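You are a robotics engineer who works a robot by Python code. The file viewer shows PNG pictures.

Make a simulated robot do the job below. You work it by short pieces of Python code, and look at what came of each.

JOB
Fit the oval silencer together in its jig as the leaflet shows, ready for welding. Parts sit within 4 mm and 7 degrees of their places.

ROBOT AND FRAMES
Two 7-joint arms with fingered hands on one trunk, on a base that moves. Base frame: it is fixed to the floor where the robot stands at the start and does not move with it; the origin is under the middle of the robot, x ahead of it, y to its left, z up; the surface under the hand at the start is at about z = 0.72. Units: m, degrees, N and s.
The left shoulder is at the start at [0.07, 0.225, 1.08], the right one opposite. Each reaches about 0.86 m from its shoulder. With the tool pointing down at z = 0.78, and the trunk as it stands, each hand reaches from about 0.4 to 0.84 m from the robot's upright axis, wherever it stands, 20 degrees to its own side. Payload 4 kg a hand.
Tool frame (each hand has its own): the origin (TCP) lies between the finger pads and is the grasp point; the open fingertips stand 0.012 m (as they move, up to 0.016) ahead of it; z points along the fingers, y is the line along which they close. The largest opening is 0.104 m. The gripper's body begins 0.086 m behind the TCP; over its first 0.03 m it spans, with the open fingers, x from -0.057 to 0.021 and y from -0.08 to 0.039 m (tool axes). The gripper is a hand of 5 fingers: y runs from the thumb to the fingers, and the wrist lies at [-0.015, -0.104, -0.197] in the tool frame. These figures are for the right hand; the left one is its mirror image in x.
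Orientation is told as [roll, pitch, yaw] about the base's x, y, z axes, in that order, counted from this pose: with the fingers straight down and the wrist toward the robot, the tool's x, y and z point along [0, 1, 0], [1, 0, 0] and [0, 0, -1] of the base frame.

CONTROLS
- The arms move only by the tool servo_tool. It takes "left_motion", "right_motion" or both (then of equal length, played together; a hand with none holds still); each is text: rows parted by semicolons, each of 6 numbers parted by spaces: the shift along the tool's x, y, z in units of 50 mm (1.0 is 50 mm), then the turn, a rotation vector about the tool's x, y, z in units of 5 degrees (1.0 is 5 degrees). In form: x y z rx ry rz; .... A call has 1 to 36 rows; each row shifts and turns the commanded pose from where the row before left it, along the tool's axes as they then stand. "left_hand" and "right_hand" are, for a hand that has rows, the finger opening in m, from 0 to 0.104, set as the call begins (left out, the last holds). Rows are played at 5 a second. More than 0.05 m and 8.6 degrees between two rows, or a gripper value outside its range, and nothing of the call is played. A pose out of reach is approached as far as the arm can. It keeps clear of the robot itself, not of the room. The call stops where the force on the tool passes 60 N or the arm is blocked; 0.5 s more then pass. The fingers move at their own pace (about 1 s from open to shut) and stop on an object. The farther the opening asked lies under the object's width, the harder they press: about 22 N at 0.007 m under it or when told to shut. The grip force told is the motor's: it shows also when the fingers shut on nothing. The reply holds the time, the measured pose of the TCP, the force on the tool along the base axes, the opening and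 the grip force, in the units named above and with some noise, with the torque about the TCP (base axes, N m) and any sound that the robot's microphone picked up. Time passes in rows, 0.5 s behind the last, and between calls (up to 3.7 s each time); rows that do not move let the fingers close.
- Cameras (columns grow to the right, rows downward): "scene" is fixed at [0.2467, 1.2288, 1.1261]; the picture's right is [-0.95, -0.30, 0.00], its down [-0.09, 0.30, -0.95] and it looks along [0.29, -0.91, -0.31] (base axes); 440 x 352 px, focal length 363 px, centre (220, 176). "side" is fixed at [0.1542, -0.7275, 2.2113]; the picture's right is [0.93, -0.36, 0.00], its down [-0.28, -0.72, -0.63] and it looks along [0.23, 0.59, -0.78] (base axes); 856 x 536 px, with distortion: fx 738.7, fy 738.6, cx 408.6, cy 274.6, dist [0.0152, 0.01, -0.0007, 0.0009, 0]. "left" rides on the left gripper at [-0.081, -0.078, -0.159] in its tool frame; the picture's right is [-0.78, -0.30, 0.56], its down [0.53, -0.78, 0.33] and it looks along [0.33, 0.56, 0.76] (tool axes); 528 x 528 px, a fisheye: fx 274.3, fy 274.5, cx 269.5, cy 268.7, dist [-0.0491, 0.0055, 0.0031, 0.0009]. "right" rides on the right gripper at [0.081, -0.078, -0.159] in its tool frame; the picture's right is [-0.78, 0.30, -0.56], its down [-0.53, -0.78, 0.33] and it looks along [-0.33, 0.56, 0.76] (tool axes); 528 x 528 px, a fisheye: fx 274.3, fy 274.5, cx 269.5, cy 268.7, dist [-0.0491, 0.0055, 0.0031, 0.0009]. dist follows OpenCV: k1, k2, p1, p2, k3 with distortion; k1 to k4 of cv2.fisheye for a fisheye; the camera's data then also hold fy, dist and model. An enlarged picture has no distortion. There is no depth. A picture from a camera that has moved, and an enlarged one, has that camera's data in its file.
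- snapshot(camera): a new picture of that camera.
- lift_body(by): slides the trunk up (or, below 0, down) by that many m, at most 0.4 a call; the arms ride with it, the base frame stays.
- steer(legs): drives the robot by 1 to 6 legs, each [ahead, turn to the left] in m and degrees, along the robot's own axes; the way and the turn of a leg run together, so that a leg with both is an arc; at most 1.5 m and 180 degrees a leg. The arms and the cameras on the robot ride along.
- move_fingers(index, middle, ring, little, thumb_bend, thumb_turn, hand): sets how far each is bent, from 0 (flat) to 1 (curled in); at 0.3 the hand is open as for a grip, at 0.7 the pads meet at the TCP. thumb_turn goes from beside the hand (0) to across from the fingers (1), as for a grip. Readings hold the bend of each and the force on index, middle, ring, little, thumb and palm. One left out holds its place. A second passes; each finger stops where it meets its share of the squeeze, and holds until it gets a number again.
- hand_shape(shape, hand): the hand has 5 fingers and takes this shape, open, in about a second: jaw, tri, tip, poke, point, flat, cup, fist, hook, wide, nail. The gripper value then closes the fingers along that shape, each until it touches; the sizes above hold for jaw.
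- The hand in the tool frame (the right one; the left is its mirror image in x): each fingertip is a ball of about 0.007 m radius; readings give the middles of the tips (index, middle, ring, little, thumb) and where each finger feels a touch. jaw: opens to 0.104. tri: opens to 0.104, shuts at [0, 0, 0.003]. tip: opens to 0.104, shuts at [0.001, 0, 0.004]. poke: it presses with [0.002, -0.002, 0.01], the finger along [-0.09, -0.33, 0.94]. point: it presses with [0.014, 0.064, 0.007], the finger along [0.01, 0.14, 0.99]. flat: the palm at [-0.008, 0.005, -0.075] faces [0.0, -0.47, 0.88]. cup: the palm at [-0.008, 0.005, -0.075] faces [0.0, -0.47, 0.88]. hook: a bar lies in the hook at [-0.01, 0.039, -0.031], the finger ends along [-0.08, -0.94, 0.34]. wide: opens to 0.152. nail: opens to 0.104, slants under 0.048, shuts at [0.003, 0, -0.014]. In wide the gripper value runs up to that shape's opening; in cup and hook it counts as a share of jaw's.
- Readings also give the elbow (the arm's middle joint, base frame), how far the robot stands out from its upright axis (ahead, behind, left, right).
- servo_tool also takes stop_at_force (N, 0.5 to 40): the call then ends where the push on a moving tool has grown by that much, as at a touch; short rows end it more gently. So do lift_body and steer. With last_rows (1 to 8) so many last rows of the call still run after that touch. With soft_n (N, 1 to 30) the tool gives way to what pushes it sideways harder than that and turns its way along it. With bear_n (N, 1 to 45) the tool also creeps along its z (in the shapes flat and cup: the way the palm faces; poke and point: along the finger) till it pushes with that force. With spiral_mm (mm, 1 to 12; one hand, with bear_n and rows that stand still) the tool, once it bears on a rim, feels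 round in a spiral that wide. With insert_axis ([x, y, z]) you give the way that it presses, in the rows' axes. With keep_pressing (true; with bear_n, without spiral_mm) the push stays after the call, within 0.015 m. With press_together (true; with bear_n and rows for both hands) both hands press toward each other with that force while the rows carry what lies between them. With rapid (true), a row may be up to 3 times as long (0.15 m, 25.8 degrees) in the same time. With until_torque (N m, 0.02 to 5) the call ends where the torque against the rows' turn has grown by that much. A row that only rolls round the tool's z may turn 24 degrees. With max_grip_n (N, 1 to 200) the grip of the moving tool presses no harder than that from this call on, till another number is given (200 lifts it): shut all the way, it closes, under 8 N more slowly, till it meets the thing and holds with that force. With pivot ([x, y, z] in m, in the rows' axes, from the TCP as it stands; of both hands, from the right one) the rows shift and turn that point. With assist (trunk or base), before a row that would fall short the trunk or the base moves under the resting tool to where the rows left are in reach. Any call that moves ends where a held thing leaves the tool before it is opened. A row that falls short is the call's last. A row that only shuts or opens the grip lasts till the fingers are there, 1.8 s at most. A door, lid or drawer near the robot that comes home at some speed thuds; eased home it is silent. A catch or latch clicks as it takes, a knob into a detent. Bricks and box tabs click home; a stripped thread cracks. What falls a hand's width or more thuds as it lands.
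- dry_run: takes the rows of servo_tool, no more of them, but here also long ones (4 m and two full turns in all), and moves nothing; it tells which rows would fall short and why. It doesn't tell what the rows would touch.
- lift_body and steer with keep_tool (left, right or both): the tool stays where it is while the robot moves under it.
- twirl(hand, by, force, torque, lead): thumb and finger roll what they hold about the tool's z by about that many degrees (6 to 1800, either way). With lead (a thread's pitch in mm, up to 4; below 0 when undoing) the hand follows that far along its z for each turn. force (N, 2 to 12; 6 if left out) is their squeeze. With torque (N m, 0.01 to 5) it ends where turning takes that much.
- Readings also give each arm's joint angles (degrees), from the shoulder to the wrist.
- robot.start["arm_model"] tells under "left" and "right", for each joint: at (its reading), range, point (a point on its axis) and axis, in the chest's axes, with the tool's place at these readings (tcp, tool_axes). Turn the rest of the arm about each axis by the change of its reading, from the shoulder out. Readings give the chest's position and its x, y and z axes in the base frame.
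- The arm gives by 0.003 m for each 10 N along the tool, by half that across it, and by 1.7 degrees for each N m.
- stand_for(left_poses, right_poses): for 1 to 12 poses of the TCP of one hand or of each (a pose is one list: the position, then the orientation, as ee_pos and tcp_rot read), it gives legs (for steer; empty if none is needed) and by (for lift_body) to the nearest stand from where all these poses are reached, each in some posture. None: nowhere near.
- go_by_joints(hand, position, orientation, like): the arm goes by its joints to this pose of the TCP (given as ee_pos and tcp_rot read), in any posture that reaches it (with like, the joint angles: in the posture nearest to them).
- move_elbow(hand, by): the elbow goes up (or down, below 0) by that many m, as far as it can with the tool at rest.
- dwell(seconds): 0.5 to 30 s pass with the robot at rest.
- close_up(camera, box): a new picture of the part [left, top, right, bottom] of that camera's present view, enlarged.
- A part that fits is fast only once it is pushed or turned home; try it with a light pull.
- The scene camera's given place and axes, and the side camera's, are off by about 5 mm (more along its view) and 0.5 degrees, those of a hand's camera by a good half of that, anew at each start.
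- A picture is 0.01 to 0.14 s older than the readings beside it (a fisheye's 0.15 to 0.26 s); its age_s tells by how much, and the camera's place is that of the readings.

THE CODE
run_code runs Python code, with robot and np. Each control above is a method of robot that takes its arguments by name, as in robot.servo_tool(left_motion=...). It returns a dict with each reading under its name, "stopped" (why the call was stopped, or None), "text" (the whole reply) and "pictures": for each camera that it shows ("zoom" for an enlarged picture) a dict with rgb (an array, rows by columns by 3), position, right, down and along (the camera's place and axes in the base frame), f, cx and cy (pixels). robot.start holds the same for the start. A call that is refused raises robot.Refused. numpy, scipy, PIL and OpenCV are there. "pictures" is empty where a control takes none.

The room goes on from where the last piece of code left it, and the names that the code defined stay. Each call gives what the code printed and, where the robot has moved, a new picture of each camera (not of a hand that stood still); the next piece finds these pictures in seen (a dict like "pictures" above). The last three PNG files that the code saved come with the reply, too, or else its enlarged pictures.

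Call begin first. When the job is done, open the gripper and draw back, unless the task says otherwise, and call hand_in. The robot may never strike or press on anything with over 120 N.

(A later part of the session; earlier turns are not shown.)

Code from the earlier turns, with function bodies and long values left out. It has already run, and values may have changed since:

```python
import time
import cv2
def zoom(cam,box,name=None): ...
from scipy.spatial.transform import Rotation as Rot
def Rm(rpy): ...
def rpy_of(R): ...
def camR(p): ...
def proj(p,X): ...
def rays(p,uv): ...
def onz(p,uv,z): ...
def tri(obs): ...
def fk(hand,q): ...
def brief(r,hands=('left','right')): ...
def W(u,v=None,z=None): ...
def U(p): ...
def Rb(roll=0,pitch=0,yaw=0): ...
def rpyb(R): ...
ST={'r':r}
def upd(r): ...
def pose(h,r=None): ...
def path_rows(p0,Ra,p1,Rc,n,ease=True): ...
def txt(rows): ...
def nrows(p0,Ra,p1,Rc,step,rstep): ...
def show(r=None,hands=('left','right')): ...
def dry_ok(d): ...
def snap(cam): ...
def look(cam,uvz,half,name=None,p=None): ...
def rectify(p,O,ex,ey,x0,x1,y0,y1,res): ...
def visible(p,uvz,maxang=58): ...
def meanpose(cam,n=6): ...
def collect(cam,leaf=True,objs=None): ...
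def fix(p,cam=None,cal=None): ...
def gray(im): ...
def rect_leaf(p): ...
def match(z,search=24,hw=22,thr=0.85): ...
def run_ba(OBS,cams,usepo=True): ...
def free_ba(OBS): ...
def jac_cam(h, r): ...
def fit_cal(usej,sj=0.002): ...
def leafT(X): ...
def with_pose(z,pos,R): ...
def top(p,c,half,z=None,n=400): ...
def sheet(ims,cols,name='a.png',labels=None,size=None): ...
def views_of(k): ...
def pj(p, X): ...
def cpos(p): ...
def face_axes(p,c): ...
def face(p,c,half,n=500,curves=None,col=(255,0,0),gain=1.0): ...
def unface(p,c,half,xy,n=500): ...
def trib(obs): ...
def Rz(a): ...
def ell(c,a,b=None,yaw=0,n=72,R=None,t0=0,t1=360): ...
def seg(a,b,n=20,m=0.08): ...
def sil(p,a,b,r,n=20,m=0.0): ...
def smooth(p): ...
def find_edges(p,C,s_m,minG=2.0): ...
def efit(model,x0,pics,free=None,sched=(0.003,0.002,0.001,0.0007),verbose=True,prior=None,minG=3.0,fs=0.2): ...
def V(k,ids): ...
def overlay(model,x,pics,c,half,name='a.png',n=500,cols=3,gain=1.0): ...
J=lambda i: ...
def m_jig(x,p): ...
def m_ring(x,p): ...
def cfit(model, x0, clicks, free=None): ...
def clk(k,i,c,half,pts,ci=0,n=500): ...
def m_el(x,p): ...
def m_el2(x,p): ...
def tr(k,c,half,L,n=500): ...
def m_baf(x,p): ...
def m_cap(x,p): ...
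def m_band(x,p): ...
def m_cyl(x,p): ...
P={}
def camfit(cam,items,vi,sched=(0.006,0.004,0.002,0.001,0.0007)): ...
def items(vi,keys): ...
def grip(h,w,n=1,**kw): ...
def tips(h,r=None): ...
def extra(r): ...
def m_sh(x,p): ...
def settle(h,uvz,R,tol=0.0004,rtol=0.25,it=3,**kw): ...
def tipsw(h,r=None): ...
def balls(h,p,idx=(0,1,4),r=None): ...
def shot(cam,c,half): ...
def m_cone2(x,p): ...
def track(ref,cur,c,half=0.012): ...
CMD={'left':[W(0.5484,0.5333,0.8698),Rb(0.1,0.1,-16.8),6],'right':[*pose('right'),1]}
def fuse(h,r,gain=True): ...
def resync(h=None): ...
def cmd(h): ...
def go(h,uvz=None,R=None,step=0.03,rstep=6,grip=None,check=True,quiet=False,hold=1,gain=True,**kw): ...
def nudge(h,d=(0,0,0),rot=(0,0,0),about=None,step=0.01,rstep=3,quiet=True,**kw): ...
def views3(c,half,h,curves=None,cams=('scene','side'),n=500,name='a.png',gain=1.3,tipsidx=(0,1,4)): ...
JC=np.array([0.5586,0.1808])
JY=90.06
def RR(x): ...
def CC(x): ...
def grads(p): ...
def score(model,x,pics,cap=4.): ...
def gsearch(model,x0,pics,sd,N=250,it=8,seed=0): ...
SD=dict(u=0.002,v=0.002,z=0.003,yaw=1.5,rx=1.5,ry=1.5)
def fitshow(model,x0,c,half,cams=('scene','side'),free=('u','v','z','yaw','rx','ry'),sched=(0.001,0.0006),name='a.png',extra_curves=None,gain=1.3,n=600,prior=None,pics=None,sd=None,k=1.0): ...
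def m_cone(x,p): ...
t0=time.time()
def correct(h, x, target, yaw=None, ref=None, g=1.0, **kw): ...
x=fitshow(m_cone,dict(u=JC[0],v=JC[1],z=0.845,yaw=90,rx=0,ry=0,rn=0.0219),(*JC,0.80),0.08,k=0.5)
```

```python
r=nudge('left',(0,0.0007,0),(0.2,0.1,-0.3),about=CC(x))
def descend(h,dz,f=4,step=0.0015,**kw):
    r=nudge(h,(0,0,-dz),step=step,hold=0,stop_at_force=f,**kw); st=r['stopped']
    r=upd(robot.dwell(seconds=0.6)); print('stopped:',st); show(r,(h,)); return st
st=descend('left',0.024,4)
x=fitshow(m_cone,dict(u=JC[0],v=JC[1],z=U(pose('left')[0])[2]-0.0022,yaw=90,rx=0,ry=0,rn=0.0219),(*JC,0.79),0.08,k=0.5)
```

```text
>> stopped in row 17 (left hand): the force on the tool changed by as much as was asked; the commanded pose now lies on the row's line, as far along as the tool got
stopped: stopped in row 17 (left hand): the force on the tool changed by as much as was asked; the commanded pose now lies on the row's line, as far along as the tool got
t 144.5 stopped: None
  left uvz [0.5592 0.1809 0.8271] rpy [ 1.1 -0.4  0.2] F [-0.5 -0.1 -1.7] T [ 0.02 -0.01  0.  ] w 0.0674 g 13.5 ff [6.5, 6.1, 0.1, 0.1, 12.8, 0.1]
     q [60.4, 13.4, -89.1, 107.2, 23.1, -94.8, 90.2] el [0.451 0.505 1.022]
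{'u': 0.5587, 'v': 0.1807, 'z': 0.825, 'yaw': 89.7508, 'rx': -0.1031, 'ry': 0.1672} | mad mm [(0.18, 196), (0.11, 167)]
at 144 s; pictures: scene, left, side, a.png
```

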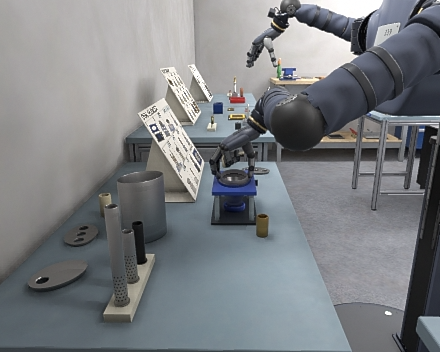

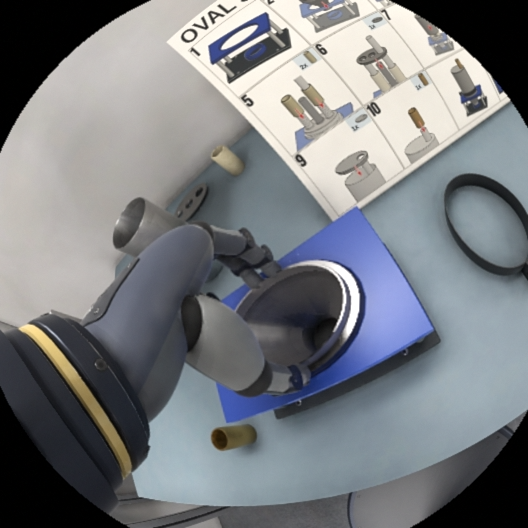

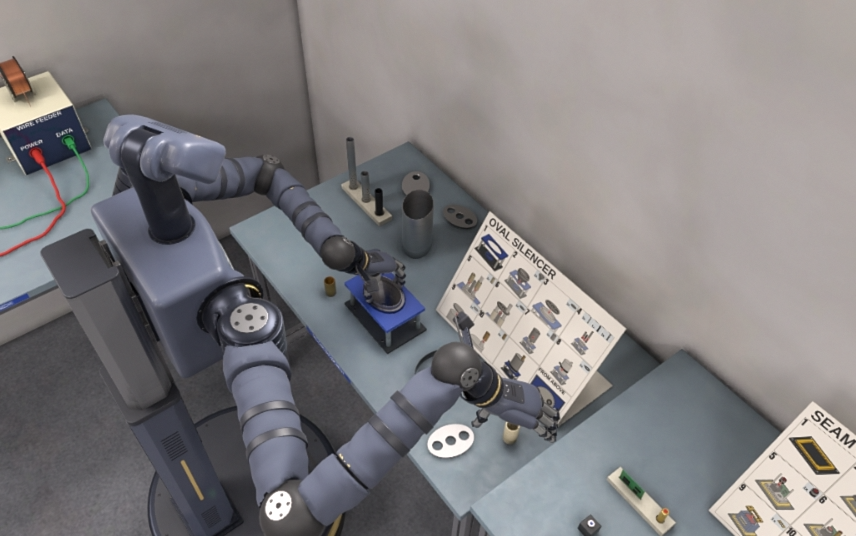

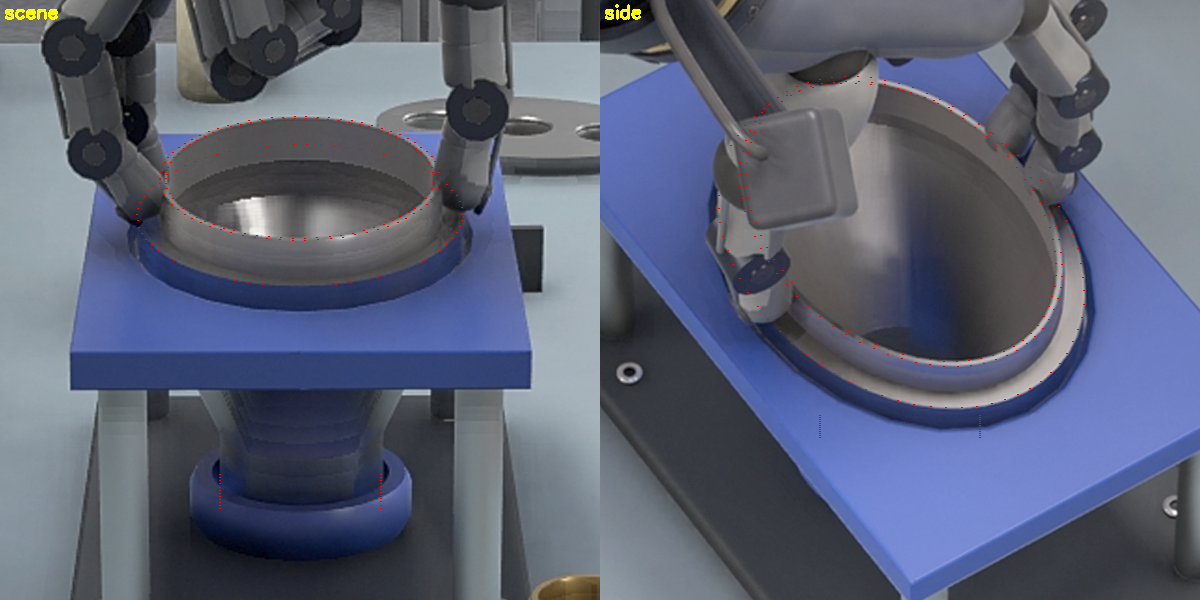

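```python
r=grip('left',0.092,4); show(r,('left',))
r=nudge('left',(0,0,0.06),step=0.012)
r=go('left',(0.55,0.45,1.02),Rb(0,0,-15))
CONE=fitshow(m_cone,dict(u=JC[0],v=JC[1],z=0.825,yaw=90,rx=0,ry=0,rn=0.0219),(*JC,0.80),0.07,k=0.3)
q=ST['r']['right_joint angles']; print(q)
qf=list(q); qf[4]+=180; qf[5]*=-1; qf[6]+=180; print(fk('right',q)[0],fk('right',qf)[0])
```

```text
t 146.2 stopped: None
  left uvz [0.5588 0.1811 0.8269] rpy [ 1.1 -0.4  0.2] F [ 0.1 -0.1 -0.1] T [ 0.   -0.03  0.02] w 0.0911 g 0.1 ff [0.1, 0.0, 0.0, 0.0, 0.0, 0.0]
     q [60.3, 13.4, -89.1, 107.2, 23.1, -94.8, 90.2] el [0.451 0.505 1.022]
t 150.4 stopped: None
  left uvz [0.5485 0.4513 1.0213] rpy [  0.   -0.1 -15.2] F [-0.2  0.1  1.2] T [-0.03  0.02  0.  ] w 0.0911 g 0.0 ff [0.1, 0.1, 0.1, 0.1, 0.0, 0.0]
     q [71.9, 70.1, -61.4, 133.4, 66.5, -76.8, 47.1] el [0.292 0.75  1.149]
{'u': 0.5584, 'v': 0.1809, 'z': 0.8249, 'yaw': 90.4584, 'rx': 0.1197, 'ry': -0.0123} | mad mm [(0.22, 200), (0.1, 215)]
[87.5, 111.7, -66.1, 114.8, -102.9, 79.8, -141.8]
[ 0.3524 -0.5803 -0.0796] [ 0.3524 -0.5804 -0.0795]
at 150 s; pictures: scene, left, side, a.png
```

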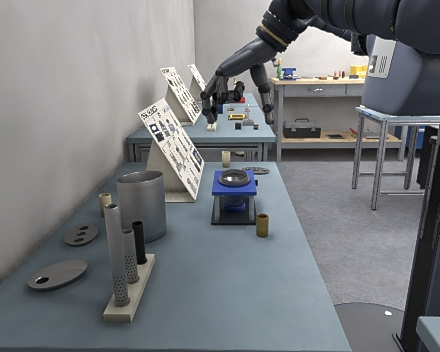

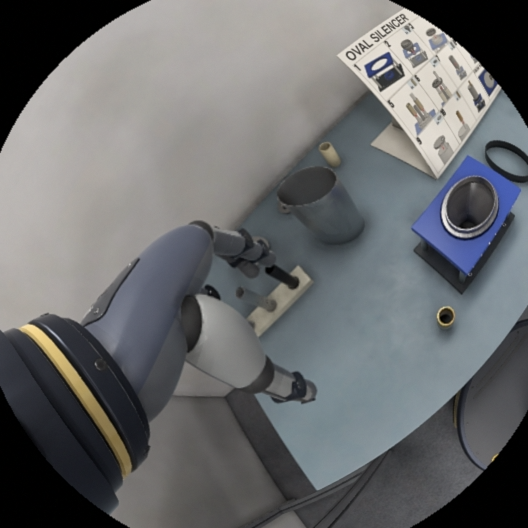

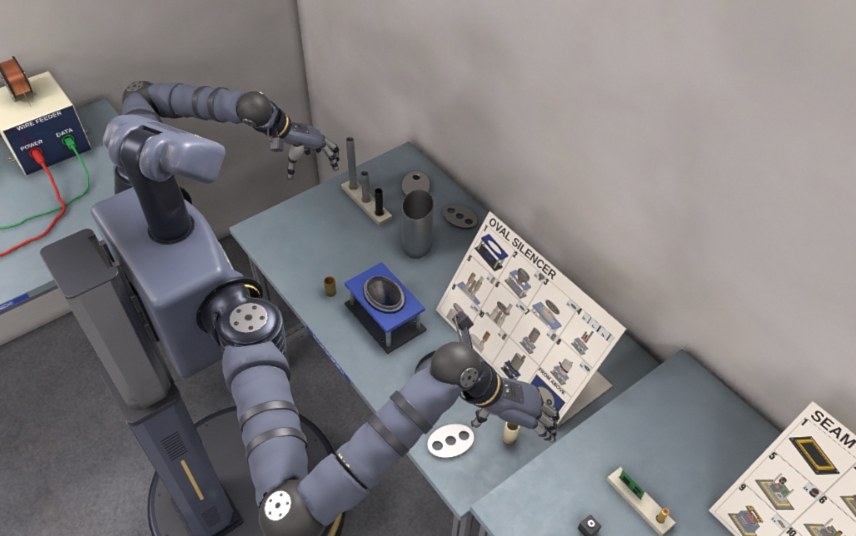

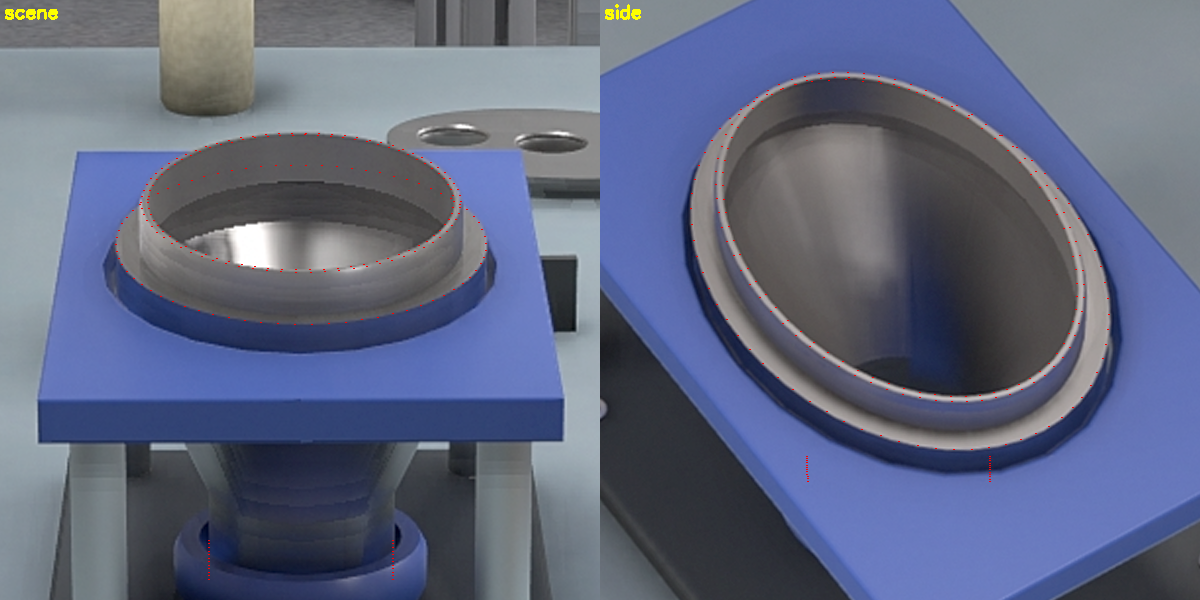

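```python
def by_joints(h,uvz,R,like=None):
    kw=dict(hand=h,position=W(uvz).tolist(),orientation=rpy_of(R).tolist())
    if like is not None: kw['like']=[float(a) for a in like]
    r=upd(robot.go_by_joints(**kw)); extra(r); CMD[h]=[W(uvz),R.copy(),2]; fuse(h,r); show(r,(h,)); return r
r=by_joints('right',(0.48,-0.3,1.12),Rb(0,0,-10),like=[85,100,-65,115,77,-80,30])
```

```text
t 155.8 stopped: None
  right uvz [ 0.48   -0.2986  1.12  ] rpy [  0.2   0.  -10. ] F [-0.5  0.2 -0.1] T [ 0.   -0.02 -0.01] w 0.104 g 0.1 ff [0.0, 0.1, 0.0, 0.0, 0.0, 0.0]
     q [85.3, 107.1, -61.3, 114.0, 90.0, -76.2, 18.7] el [ 0.088 -0.322  1.197]
at 156 s; pictures: scene, right, side
```

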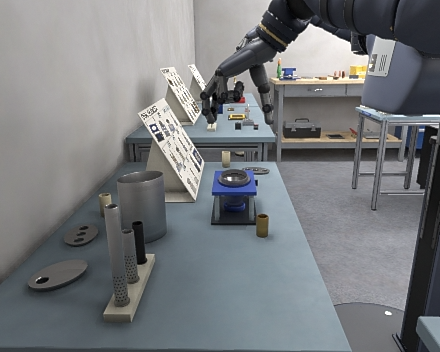

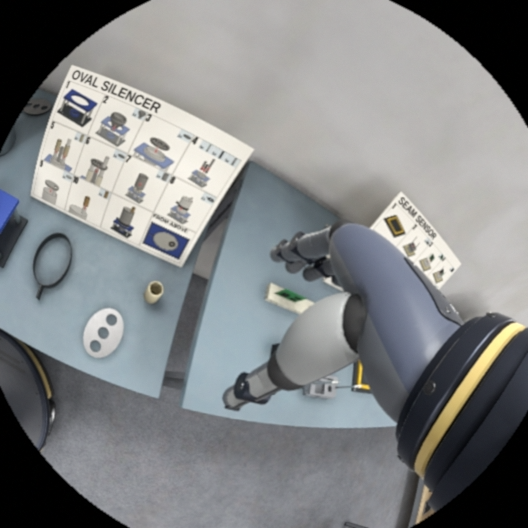

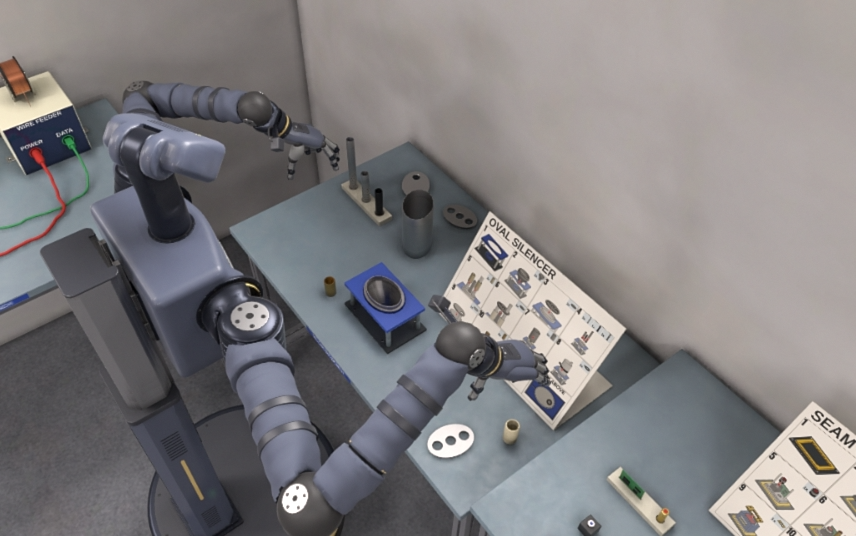

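```python
upd(robot.hand_shape(shape='tri',hand='right'))
b=P['bafB']; Rg=Rb(0,0,b['yaw']+90)
r=go('right',(b['u'],b['v'],0.90),Rg,grip=0.09)
r=go('right',(b['u'],b['v'],0.80),Rg,step=0.02)
r=go('right',(b['u'],b['v'],0.745),Rg,step=0.012,hold=2)
print(tips('right')*1000)
_=views3((b['u'],b['v'],0.735),0.07,'right',lambda p:m_baf(b,p),('scene','side','right'))
```

```text
t 160.1 stopped: None
  right uvz [ 0.4793 -0.186   0.8992] rpy [-0.1  0.1 76. ] F [-0.1  0.1 -0.1] T [-0.02  0.04 -0.01] w 0.089 g 0.1 ff [0.1, 0.0, 0.0, 0.0, 0.0, 0.0]
     q [75.9, 93.0, -91.0, 104.9, 124.1, -62.5, -77.8] el [ 0.171 -0.334  1.177]
t 161.5 stopped: None
  right uvz [ 0.4784 -0.1844  0.7995] rpy [ 0.1 -0.1 75.9] F [ 0.9 -0.6  0.9] T [ 0.03 -0.04  0.01] w 0.089 g 0.1 ff [0.1, 0.0, 0.1, 0.0, 0.0, 0.0]
     q [65.6, 85.7, -97.9, 97.2, 128.4, -49.1, -90.1] el [ 0.208 -0.332  1.161]
t 163.0 stopped: None
  right uvz [ 0.4782 -0.1859  0.7454] rpy [ 0.  0. 76.] F [-0.2 -0.5 -0.3] T [-0.03 -0.01  0.  ] w 0.089 g 0.0 ff [0.0, 0.1, 0.0, 0.0, 0.1, 0.0]
     q [65.5, 80.2, -106.4, 90.9, 135.1, -43.1, -99.0] el [ 0.232 -0.325  1.144]
[[  8.9  52.1   4.2]
 [ -9.2  52.    3.3]
 [-25.4  -7.  -54.8]
 [-36.8  -8.1 -62.3]
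 [  0.6 -53.9   3.1]]
at 163 s; pictures: scene, right, side, a.png
```

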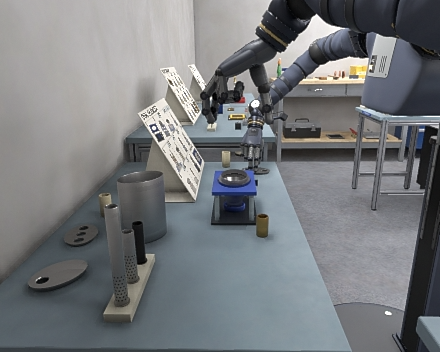

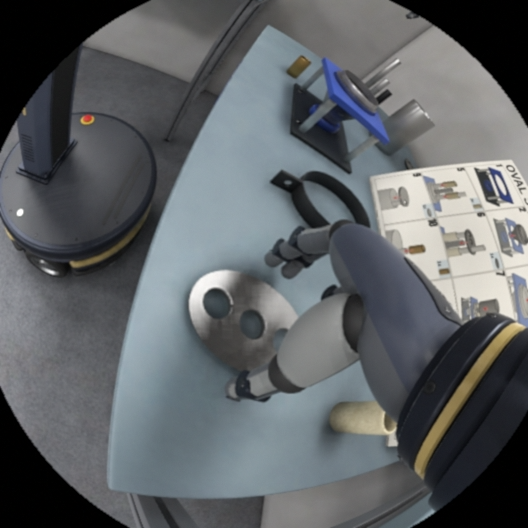

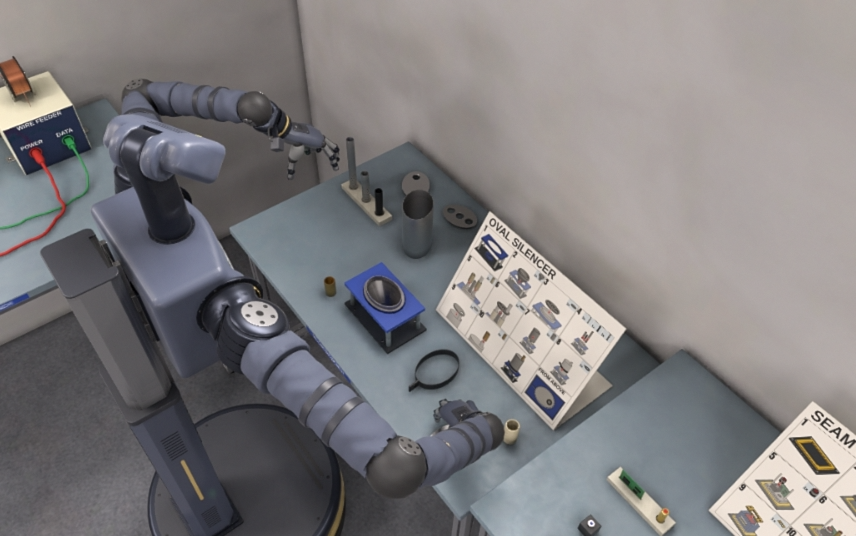

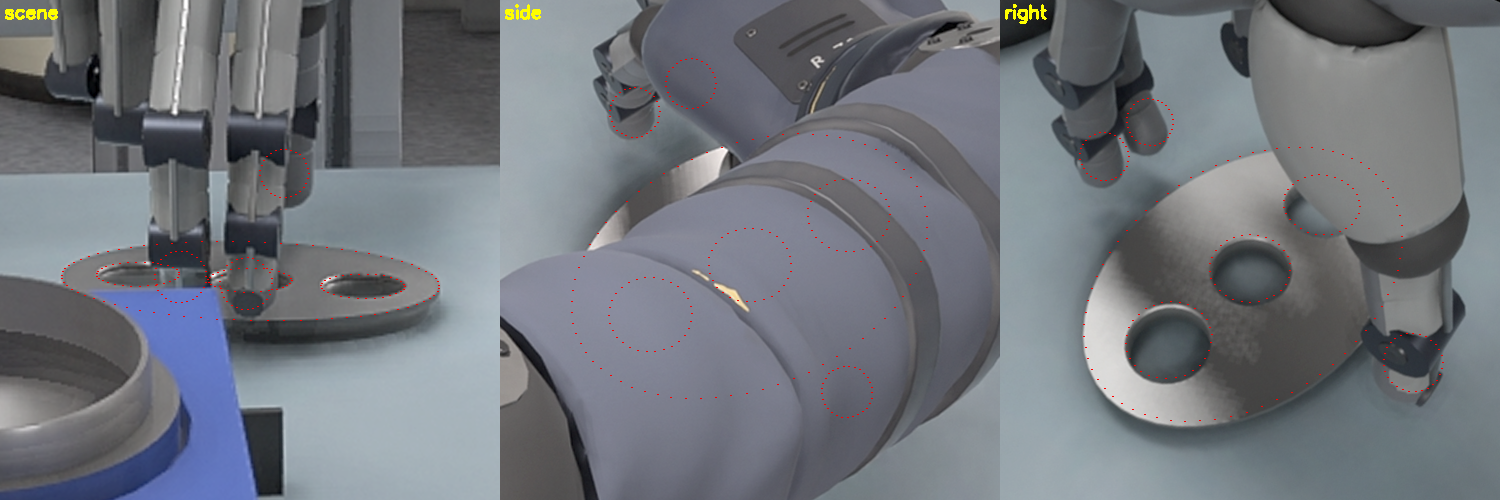

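```python
r=grip('right',0.084,3)
st=descend('right',0.018,2.0,step=0.001)
print(ST['r'].get('right_touch'), tipsw('right')[[0,1,4]])
r=grip('right',0.06,6,max_grip_n=10,bear_n=2); show(r,('right',)); print(tips('right')*1000, r.get('right_touch')); resync('right')
_=views3((b['u'],b['v'],0.735),0.07,None,lambda p:m_baf(b,p),('scene','right'),n=600)
```

```text
>> stopped in row 15 (right hand): the force on the tool changed by as much as was asked; the commanded pose now lies on the row's line, as far along as the tool got
stopped: stopped in row 15 (right hand): the force on the tool changed by as much as was asked; the commanded pose now lies on the row's line, as far along as the tool got
t 168.1 stopped: None
  right uvz [ 0.4765 -0.1853  0.7321] rpy [ 0.  -0.1 75.9] F [0.1 0.1 0.4] T [0.04 0.02 0.  ] w 0.0833 g 0.0 ff [0.0, 0.4, 0.1, 0.0, 0.0, 0.0]
     q [63.5, 78.7, -106.2, 89.1, 136.8, -42.1, -101.2] el [ 0.239 -0.323  1.14 ]
[None, [-0.0128, 0.0513, 0.0119], None, None, None] [[ 0.4799 -0.1352  0.7274]
 [ 0.4978 -0.1387  0.7283]
 [ 0.4642 -0.2337  0.7289]]
t 170.0 stopped: None
  right uvz [ 0.4764 -0.1853  0.7319] rpy [ 0.   0.  75.9] F [-0.2 -0.1  2. ] T [-0.   -0.05  0.  ] w 0.0687 g 10.4 ff [3.9, 6.5, 0.0, 0.0, 9.5, 0.0]
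     q [63.4, 78.7, -106.2, 89.1, 136.6, -42.0, -101.1] el [ 0.239 -0.323  1.14 ]
[[  8.2  42.7   3.9]
 [ -9.5  43.4   4.1]
 [-25.4  -6.4 -64.2]
 [-36.7  -5.2 -69.7]
 [ -0.6 -41.3   2.7]] [[0.0077, 0.0384, 0.004], [-0.0096, 0.0391, 0.0053], None, None, [0.0002, -0.036, 0.0044]]
at 170 s; pictures: scene, right, side, a.png
```

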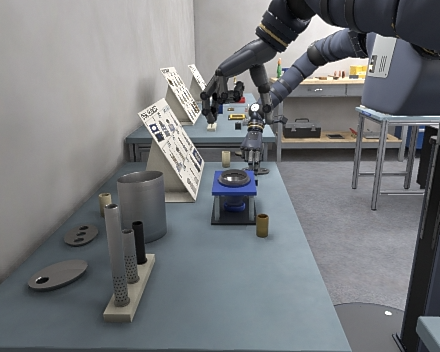

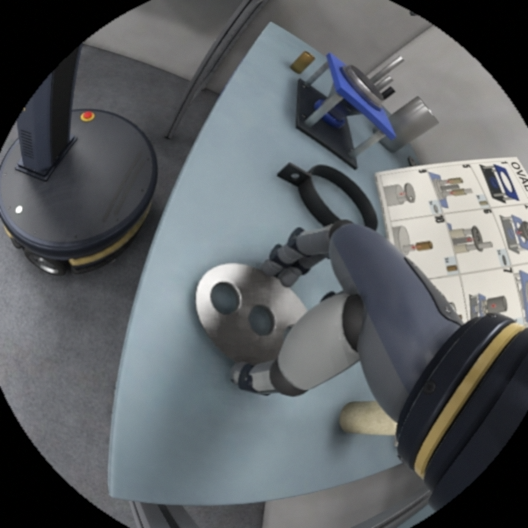

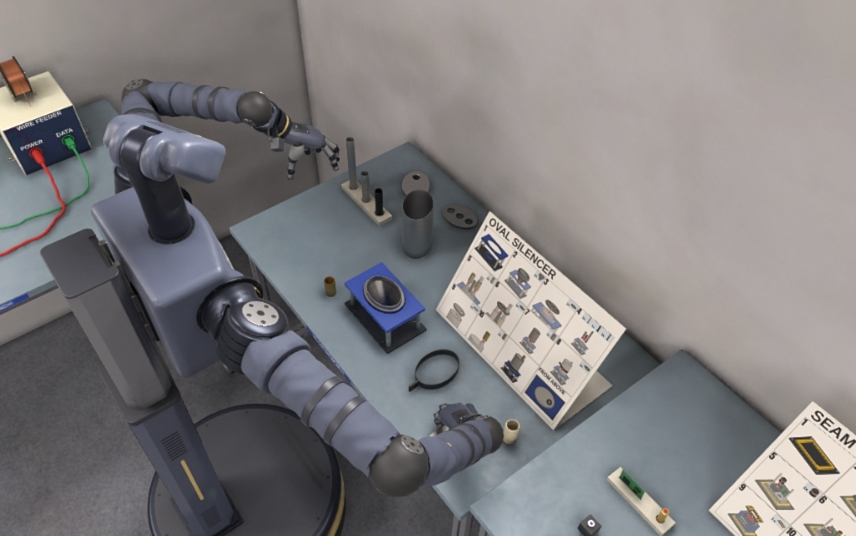

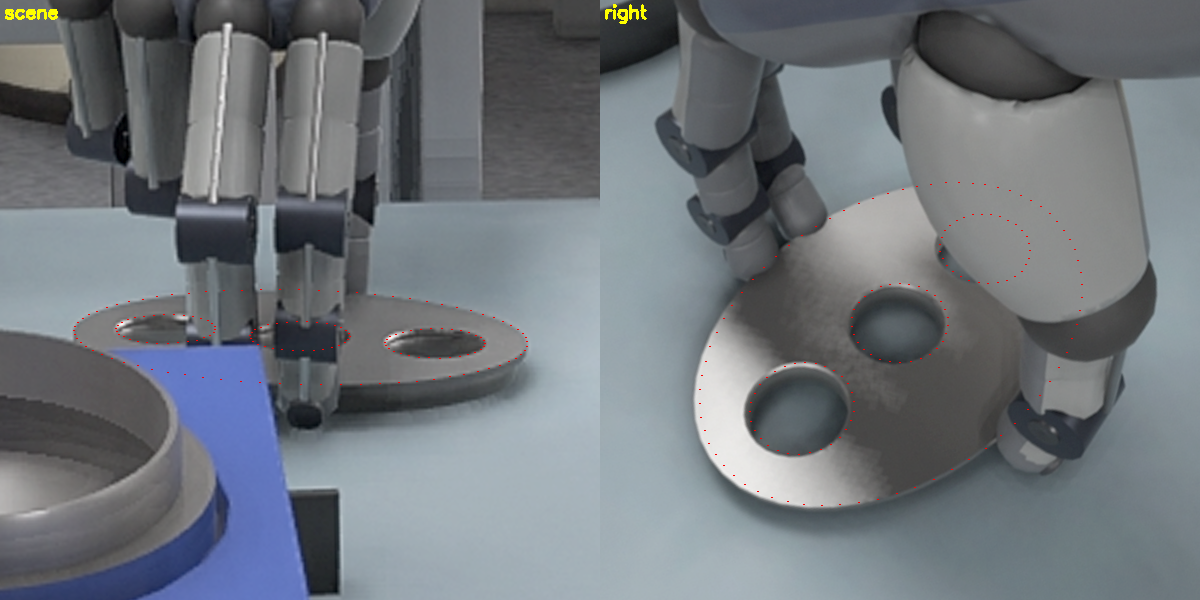

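```python
r=nudge('right',(0,0,0.015),step=0.003,hold=3,quiet=False); print(tips('right')*1000, r.get('right_touch'))
def m_baf6(x,p):
    c=CC(x);R=RR(x)
    return [ell(c,0.0534,0.0375,R=R)]+[ell(c+k*0.032*R[:,0],0.0116,R=R,n=30) for k in(-1,0,1)]
x=fitshow(m_baf6,dict(u=b['u'],v=b['v'],z=0.7405,yaw=b['yaw'],rx=0,ry=0),(b['u'],b['v'],0.74),0.07,cams=('scene','right'))
```

```text
>> stopped in row 8 (right hand): the held thing left the tool; the commanded pose is now the measured one
t 172.2 stopped: stopped in row 8 (right hand): the held thing left the tool; the commanded pose is now the measured one
  right uvz [ 0.4759 -0.1864  0.7467] rpy [ 0.   0.  75.9] F [-0.1  0.6 -0.8] T [-0.03  0.02  0.01] w 0.059 g 0.0 ff [0.0, 0.0, 0.0, 0.0, 0.1, 0.0]
     q [64.8, 80.5, -105.4, 91.1, 134.7, -43.3, -98.7] el [ 0.232 -0.327  1.143]
[[  8.3  37.4   4.2]
 [ -9.4  36.6   4.8]
 [-25.3  -5.8 -58.4]
 [-36.3  -7.8 -64. ]
 [  0.2 -38.5   3. ]] None
{'u': 0.4788, 'v': -0.1865, 'z': 0.726, 'yaw': -13.9086, 'rx': 0.0222, 'ry': 0.2757} | mad mm [(0.15, 135), (0.13, 119)]
at 172 s; pictures: scene, right, side, a.png
```

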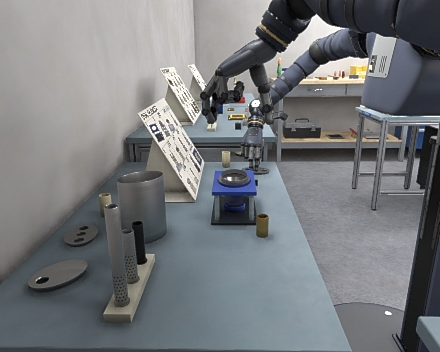

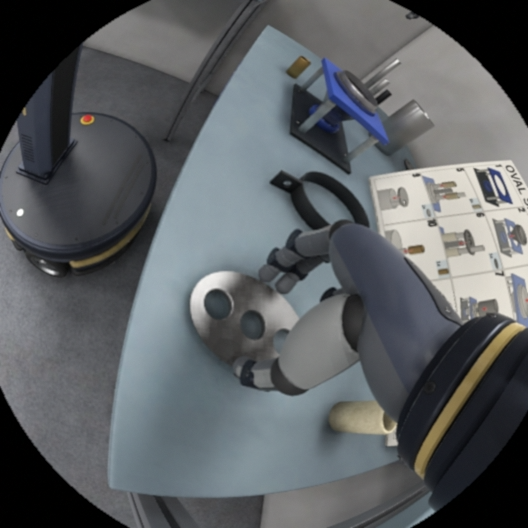

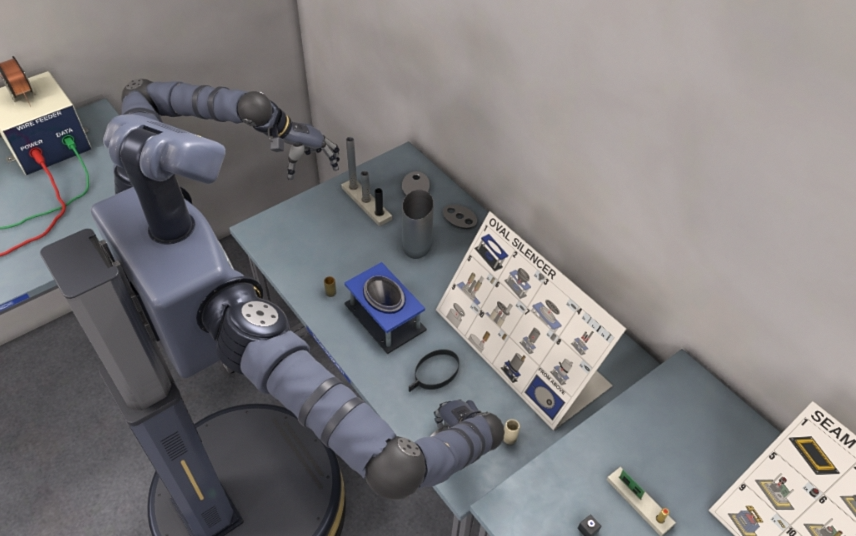

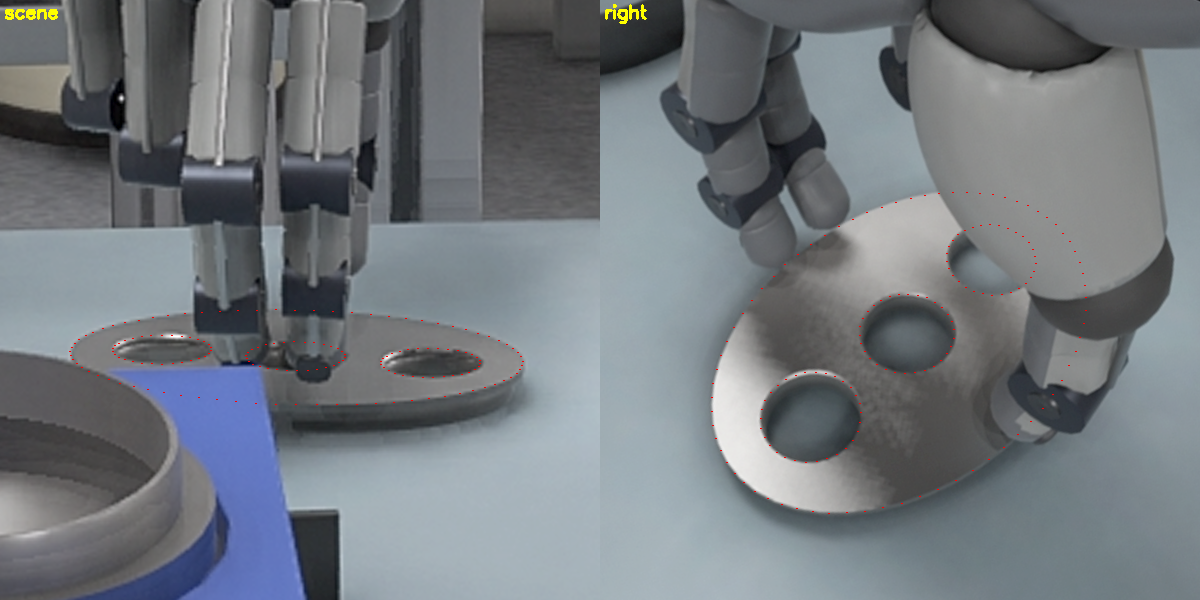

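```python
def Rtool(R,rv): return R@Rot.from_rotvec(np.radians(rv)).as_matrix()
def touchinfo(h):
    r=ST['r']; T=tips(h)*1000; tc=r.get(h+'_touch') or [None]*5
    for i,nm in [(0,'idx'),(1,'mid'),(2,'ring'),(4,'thb')]:
        if i==2 and not tc[i]: continue
        print('    ',nm,'c',T[i],'touch-c',None if not tc[i] else np.round(np.array(tc[i])*1000-T[i],1),'F',r[h+'_finger forces'][i])
b=dict(b,u=0.4783,v=-0.186)
r=grip('right',0.083,4)
Rg2=Rtool(Rg,[-0.8,0,0])
r=go('right',(b['u'],b['v'],0.737),Rg2,step=0.004)
st=descend('right',0.008,2.0,step=0.001); touchinfo('right')
r=grip('right',0.080,6,bear_n=8); show(r,('right',)); touchinfo('right')
r=grip('right',0.06,8,max_grip_n=18,bear_n=8); show(r,('right',)); touchinfo('right'); resync('right')
```

```text
t 174.5 stopped: None
  right uvz [ 0.4787 -0.1857  0.7377] rpy [ 0.2 -0.4 76. ] F [-0.2  0.1  0.4] T [-0.   -0.01 -0.01] w 0.082 g 0.1 ff [0.0, 0.0, 0.1, 0.1, 0.0, 0.0]
     q [63.3, 79.0, -105.2, 89.0, 136.9, -43.2, -101.0] el [ 0.236 -0.323  1.14 ]
   >> stopped in row 8 (right hand): the force on the tool changed by as much as was asked; the commanded pose now lies on the row's line, as far along as the tool got
stopped: stopped in row 8 (right hand): the force on the tool changed by as much as was asked; the commanded pose now lies on the row's line, as far along as the tool got
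t 177.1 stopped: None
  right uvz [ 0.4785 -0.1855  0.7321] rpy [ 0.2 -0.5 75.9] F [ 0.  -0.3  0.5] T [ 0.03  0.   -0.03] w 0.0819 g 0.1 ff [0.0, 0.7, 0.1, 0.0, 0.0, 0.0]
     q [62.4, 78.4, -105.0, 88.4, 137.5, -42.7, -101.9] el [ 0.238 -0.321  1.136]
     idx c [ 9.3 47.7  4.6] touch-c None F 0.0
     mid c [-8.6 47.8  3.1] touch-c [-4.1  1.1  8.7] F 0.7
     thb c [ -0.5 -50.4   3.2] touch-c None F 0.0
t 178.8 stopped: None
  right uvz [ 0.479  -0.1852  0.7318] rpy [-0.2 -0.8 76. ] F [-0.6 -0.3  7.4] T [ 0.07 -0.06  0.03] w 0.082 g 0.9 ff [0.0, 6.1, 0.0, 0.1, 3.6, 0.0]
     q [61.9, 78.3, -104.7, 88.0, 138.2, -42.7, -102.7] el [ 0.242 -0.324  1.136]
     idx c [ 9.  45.8  4.2] touch-c None F 0.0
     mid c [-9.9 46.5  3.9] touch-c [-1.2  0.8  8. ] F 6.1
     thb c [  0.5 -49.4   3.3] touch-c [ 2.7 -4.4  8. ] F 3.6
t 180.9 stopped: None
  right uvz [ 0.4797 -0.1855  0.7312] rpy [-0.1 -0.4 75.8] F [-0.2 -1.4  8.1] T [-0.24  0.07  0.06] w 0.0722 g 18.1 ff [7.1, 9.6, 0.0, 0.1, 20.8, 0.0]
     q [62.3, 78.3, -104.8, 88.2, 137.3, -42.6, -101.8] el [ 0.241 -0.323  1.136]
     idx c [ 9.2 40.4  4.2] touch-c [-0.2 -3.3  0.8] F 7.1
     mid c [-8.2 40.2  4.2] touch-c [-0.8 -3.4  1.8] F 9.6
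     thb c [ -0.7 -43.3   3.8] touch-c [2.7 0.9 1. ] F 20.8
at 181 s; pictures: scene, right, side
```

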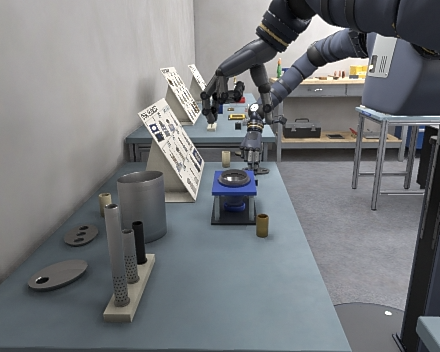

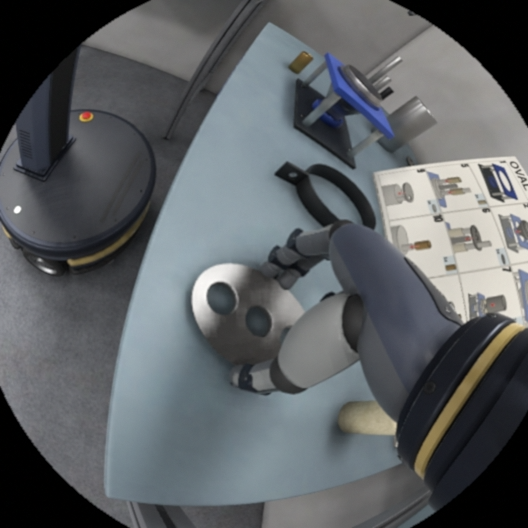

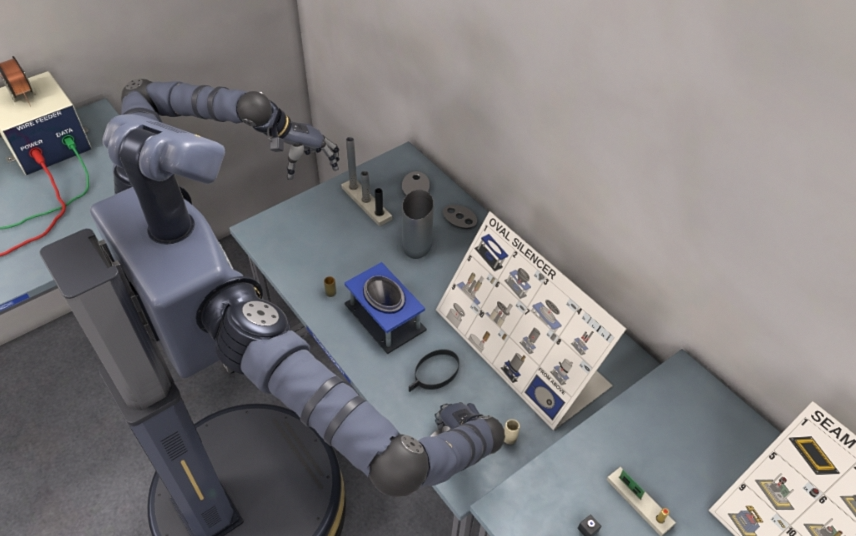

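```python
for i in range(4):
    r=nudge('right',(0,0,0.002),step=0.001,hold=3,quiet=False); touchinfo('right')
    if r['stopped']: break
x=fitshow(m_baf6,dict(u=b['u'],v=b['v'],z=0.730,yaw=b['yaw'],rx=0,ry=0),(b['u'],b['v'],0.73),0.07,cams=('scene','right'))
```

```text
t 182.0 stopped: None
  right uvz [ 0.4796 -0.1858  0.7314] rpy [-0.  -0.4 76. ] F [ 0.2 -0.5  5. ] T [-0.21  0.07  0.02] w 0.0718 g 17.8 ff [7.0, 8.4, 0.0, 0.1, 19.3, 0.0]
     q [62.2, 78.4, -104.6, 88.2, 137.4, -42.7, -102.0] el [ 0.241 -0.324  1.134]
     idx c [ 8.5 41.4  3.7] touch-c [ 0.1 -6.1  0. ] F 7.0
     mid c [-8.2 40.2  4.2] touch-c [ 0.2 -3.8  0.3] F 8.4
     thb c [ -0.7 -43.3   3.8] touch-c [1.5 2.6 2.3] F 19.3
t 183.1 stopped: None
  right uvz [ 0.4788 -0.1855  0.7328] rpy [ 0.1 -0.6 76.1] F [0.8 0.  0.4] T [-0.1   0.05  0.04] w 0.0718 g 18.0 ff [7.3, 7.6, 0.1, 0.0, 16.7, 0.0]
     q [62.1, 78.5, -104.6, 88.3, 137.6, -42.9, -102.2] el [ 0.241 -0.322  1.136]
     idx c [ 8.5 41.4  3.7] touch-c [-1.2 -5.   0. ] F 7.3
     mid c [-7.9 40.2  3.5] touch-c [-0.1 -3.7  0.3] F 7.6
     thb c [ -0.7 -43.3   3.8] touch-c [2.1 4.8 1.2] F 16.7
t 184.4 stopped: None
  right uvz [ 0.4773 -0.1861  0.7322] rpy [ 0.1 -0.7 76.1] F [-0.1 -0.3 -1.5] T [ 0.03 -0.01  0.04] w 0.0718 g 17.8 ff [7.4, 7.5, 0.0, 0.0, 14.9, 0.0]
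     q [62.1, 78.7, -104.4, 88.5, 137.6, -43.0, -102.1] el [ 0.24  -0.325  1.137]
     idx c [ 8.5 41.4  3.7] touch-c [ 0.5 -5.8  0.6] F 7.4
     mid c [-7.9 40.2  3.5] touch-c [-0.1 -4.5  1.5] F 7.5
     thb c [  0.7 -43.1   4.5] touch-c [ 0.2  5.6 -1. ] F 14.9
t 185.8 stopped: None
  right uvz [ 0.4785 -0.1851  0.7376] rpy [ 0.1 -0.8 75.8] F [-0.2 -0.3  1.3] T [ 0.14 -0.04 -0.03] w 0.0601 g 9.6 ff [10.7, 17.5, 0.0, 0.0, 15.3, 0.1]
     q [62.3, 79.0, -104.2, 88.7, 137.7, -43.3, -101.9] el [ 0.237 -0.324  1.139]
     idx c [ 8.  36.6  3.7] touch-c [-2.   1.3  7.2] F 10.7
     mid c [-9.  38.7  3.9] touch-c [2.9 0.3 5.9] F 17.5
     thb c [  2.3 -38.9   2.8] touch-c [-0.5  5.6  0.5] F 15.3
{'u': 0.4765, 'v': -0.1806, 'z': 0.7287, 'yaw': -15.337, 'rx': -3.6515, 'ry': 1.2341} | mad mm [(0.39, 126), (0.17, 113)]
at 186 s; pictures: scene, right, side, a.png
```

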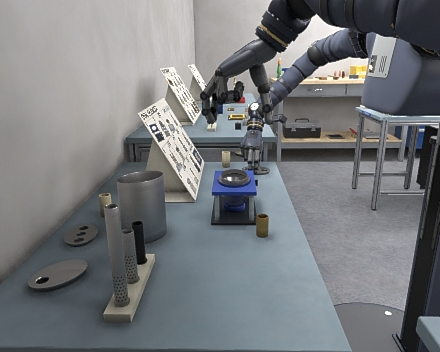

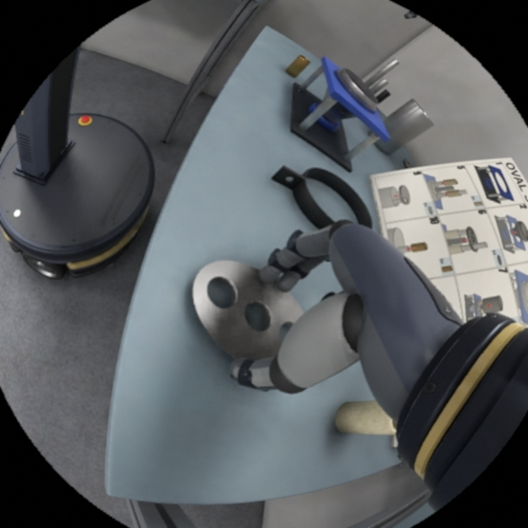

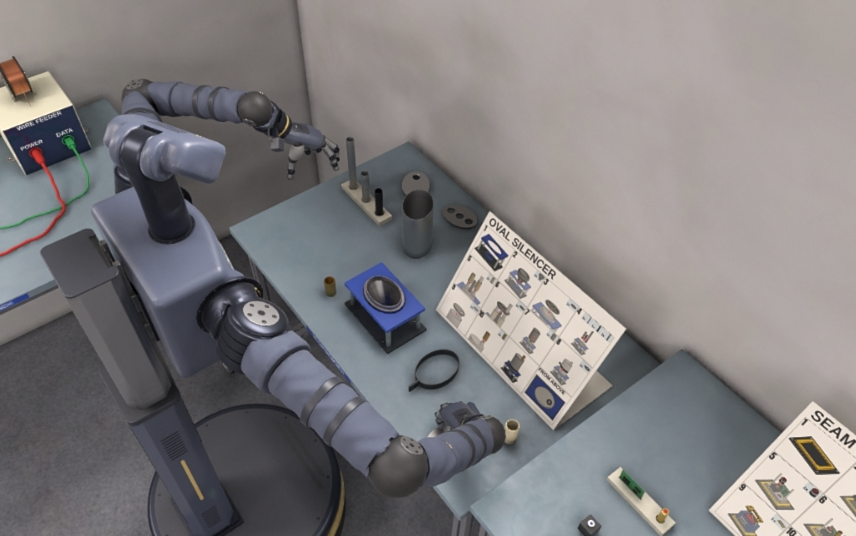

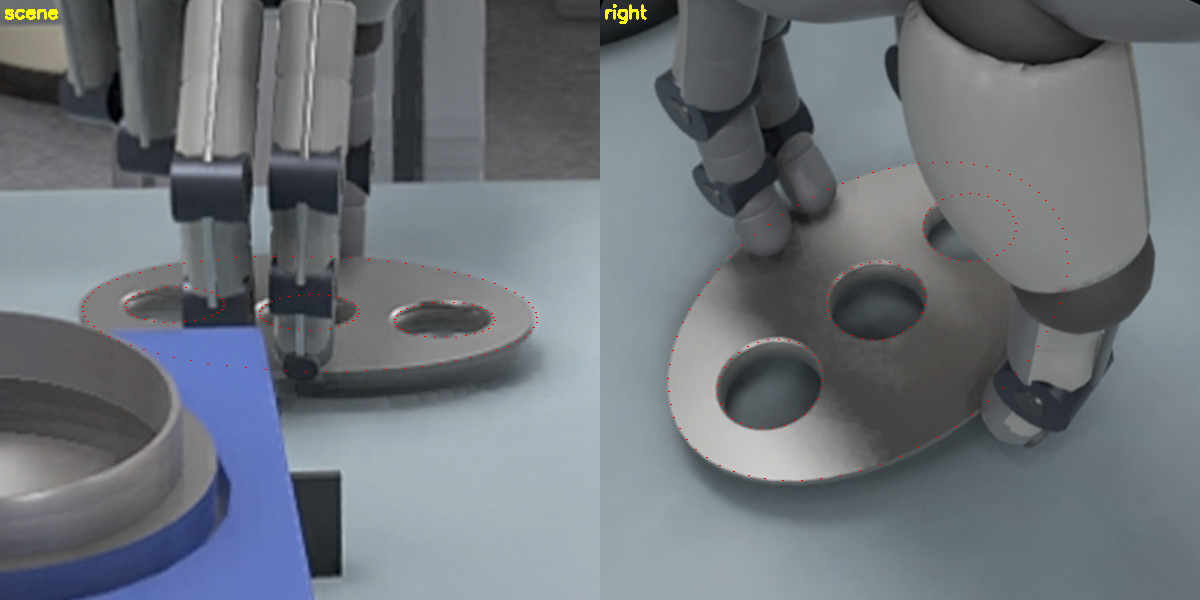

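```python
r=nudge('right',(0,0,-0.001),step=0.001)
r=grip('right',0.072,3); r=grip('right',0.09,3); show(r,('right',))
r=nudge('right',(0,0,0.02),step=0.005)
upd(robot.hand_shape(shape='tip',hand='right')); r=grip('right',0.084,4)
xb=fitshow(m_baf6,dict(u=b['u'],v=-0.183,z=0.7262,yaw=-14.5,rx=0,ry=0),(b['u'],b['v'],0.73),0.07,cams=('scene','right'),free=('u','v','yaw'))
print(tips('right')*1000)
```

```text
t 189.7 stopped: None
  right uvz [ 0.4783 -0.1849  0.7376] rpy [-0.  -1.2 75.8] F [ 0.2 -0.1 -0. ] T [0.03 0.03 0.  ] w 0.0905 g 0.0 ff [0.0, 0.1, 0.0, 0.0, 0.0, 0.1]
     q [62.1, 79.0, -104.1, 88.7, 137.9, -43.4, -102.2] el [ 0.24  -0.323  1.137]
{'u': 0.4773, 'v': -0.1804, 'yaw': -14.6085} | mad mm [(0.26, 153), (0.33, 137)]
[[  0.   49.    4. ]
 [ -9.1  -3.5 -47.3]
 [-24.7  -6.9 -55.9]
 [-36.1  -8.5 -62.7]
 [ -0.1 -49.8   3.2]]
at 195 s; pictures: scene, right, side, a.png
```

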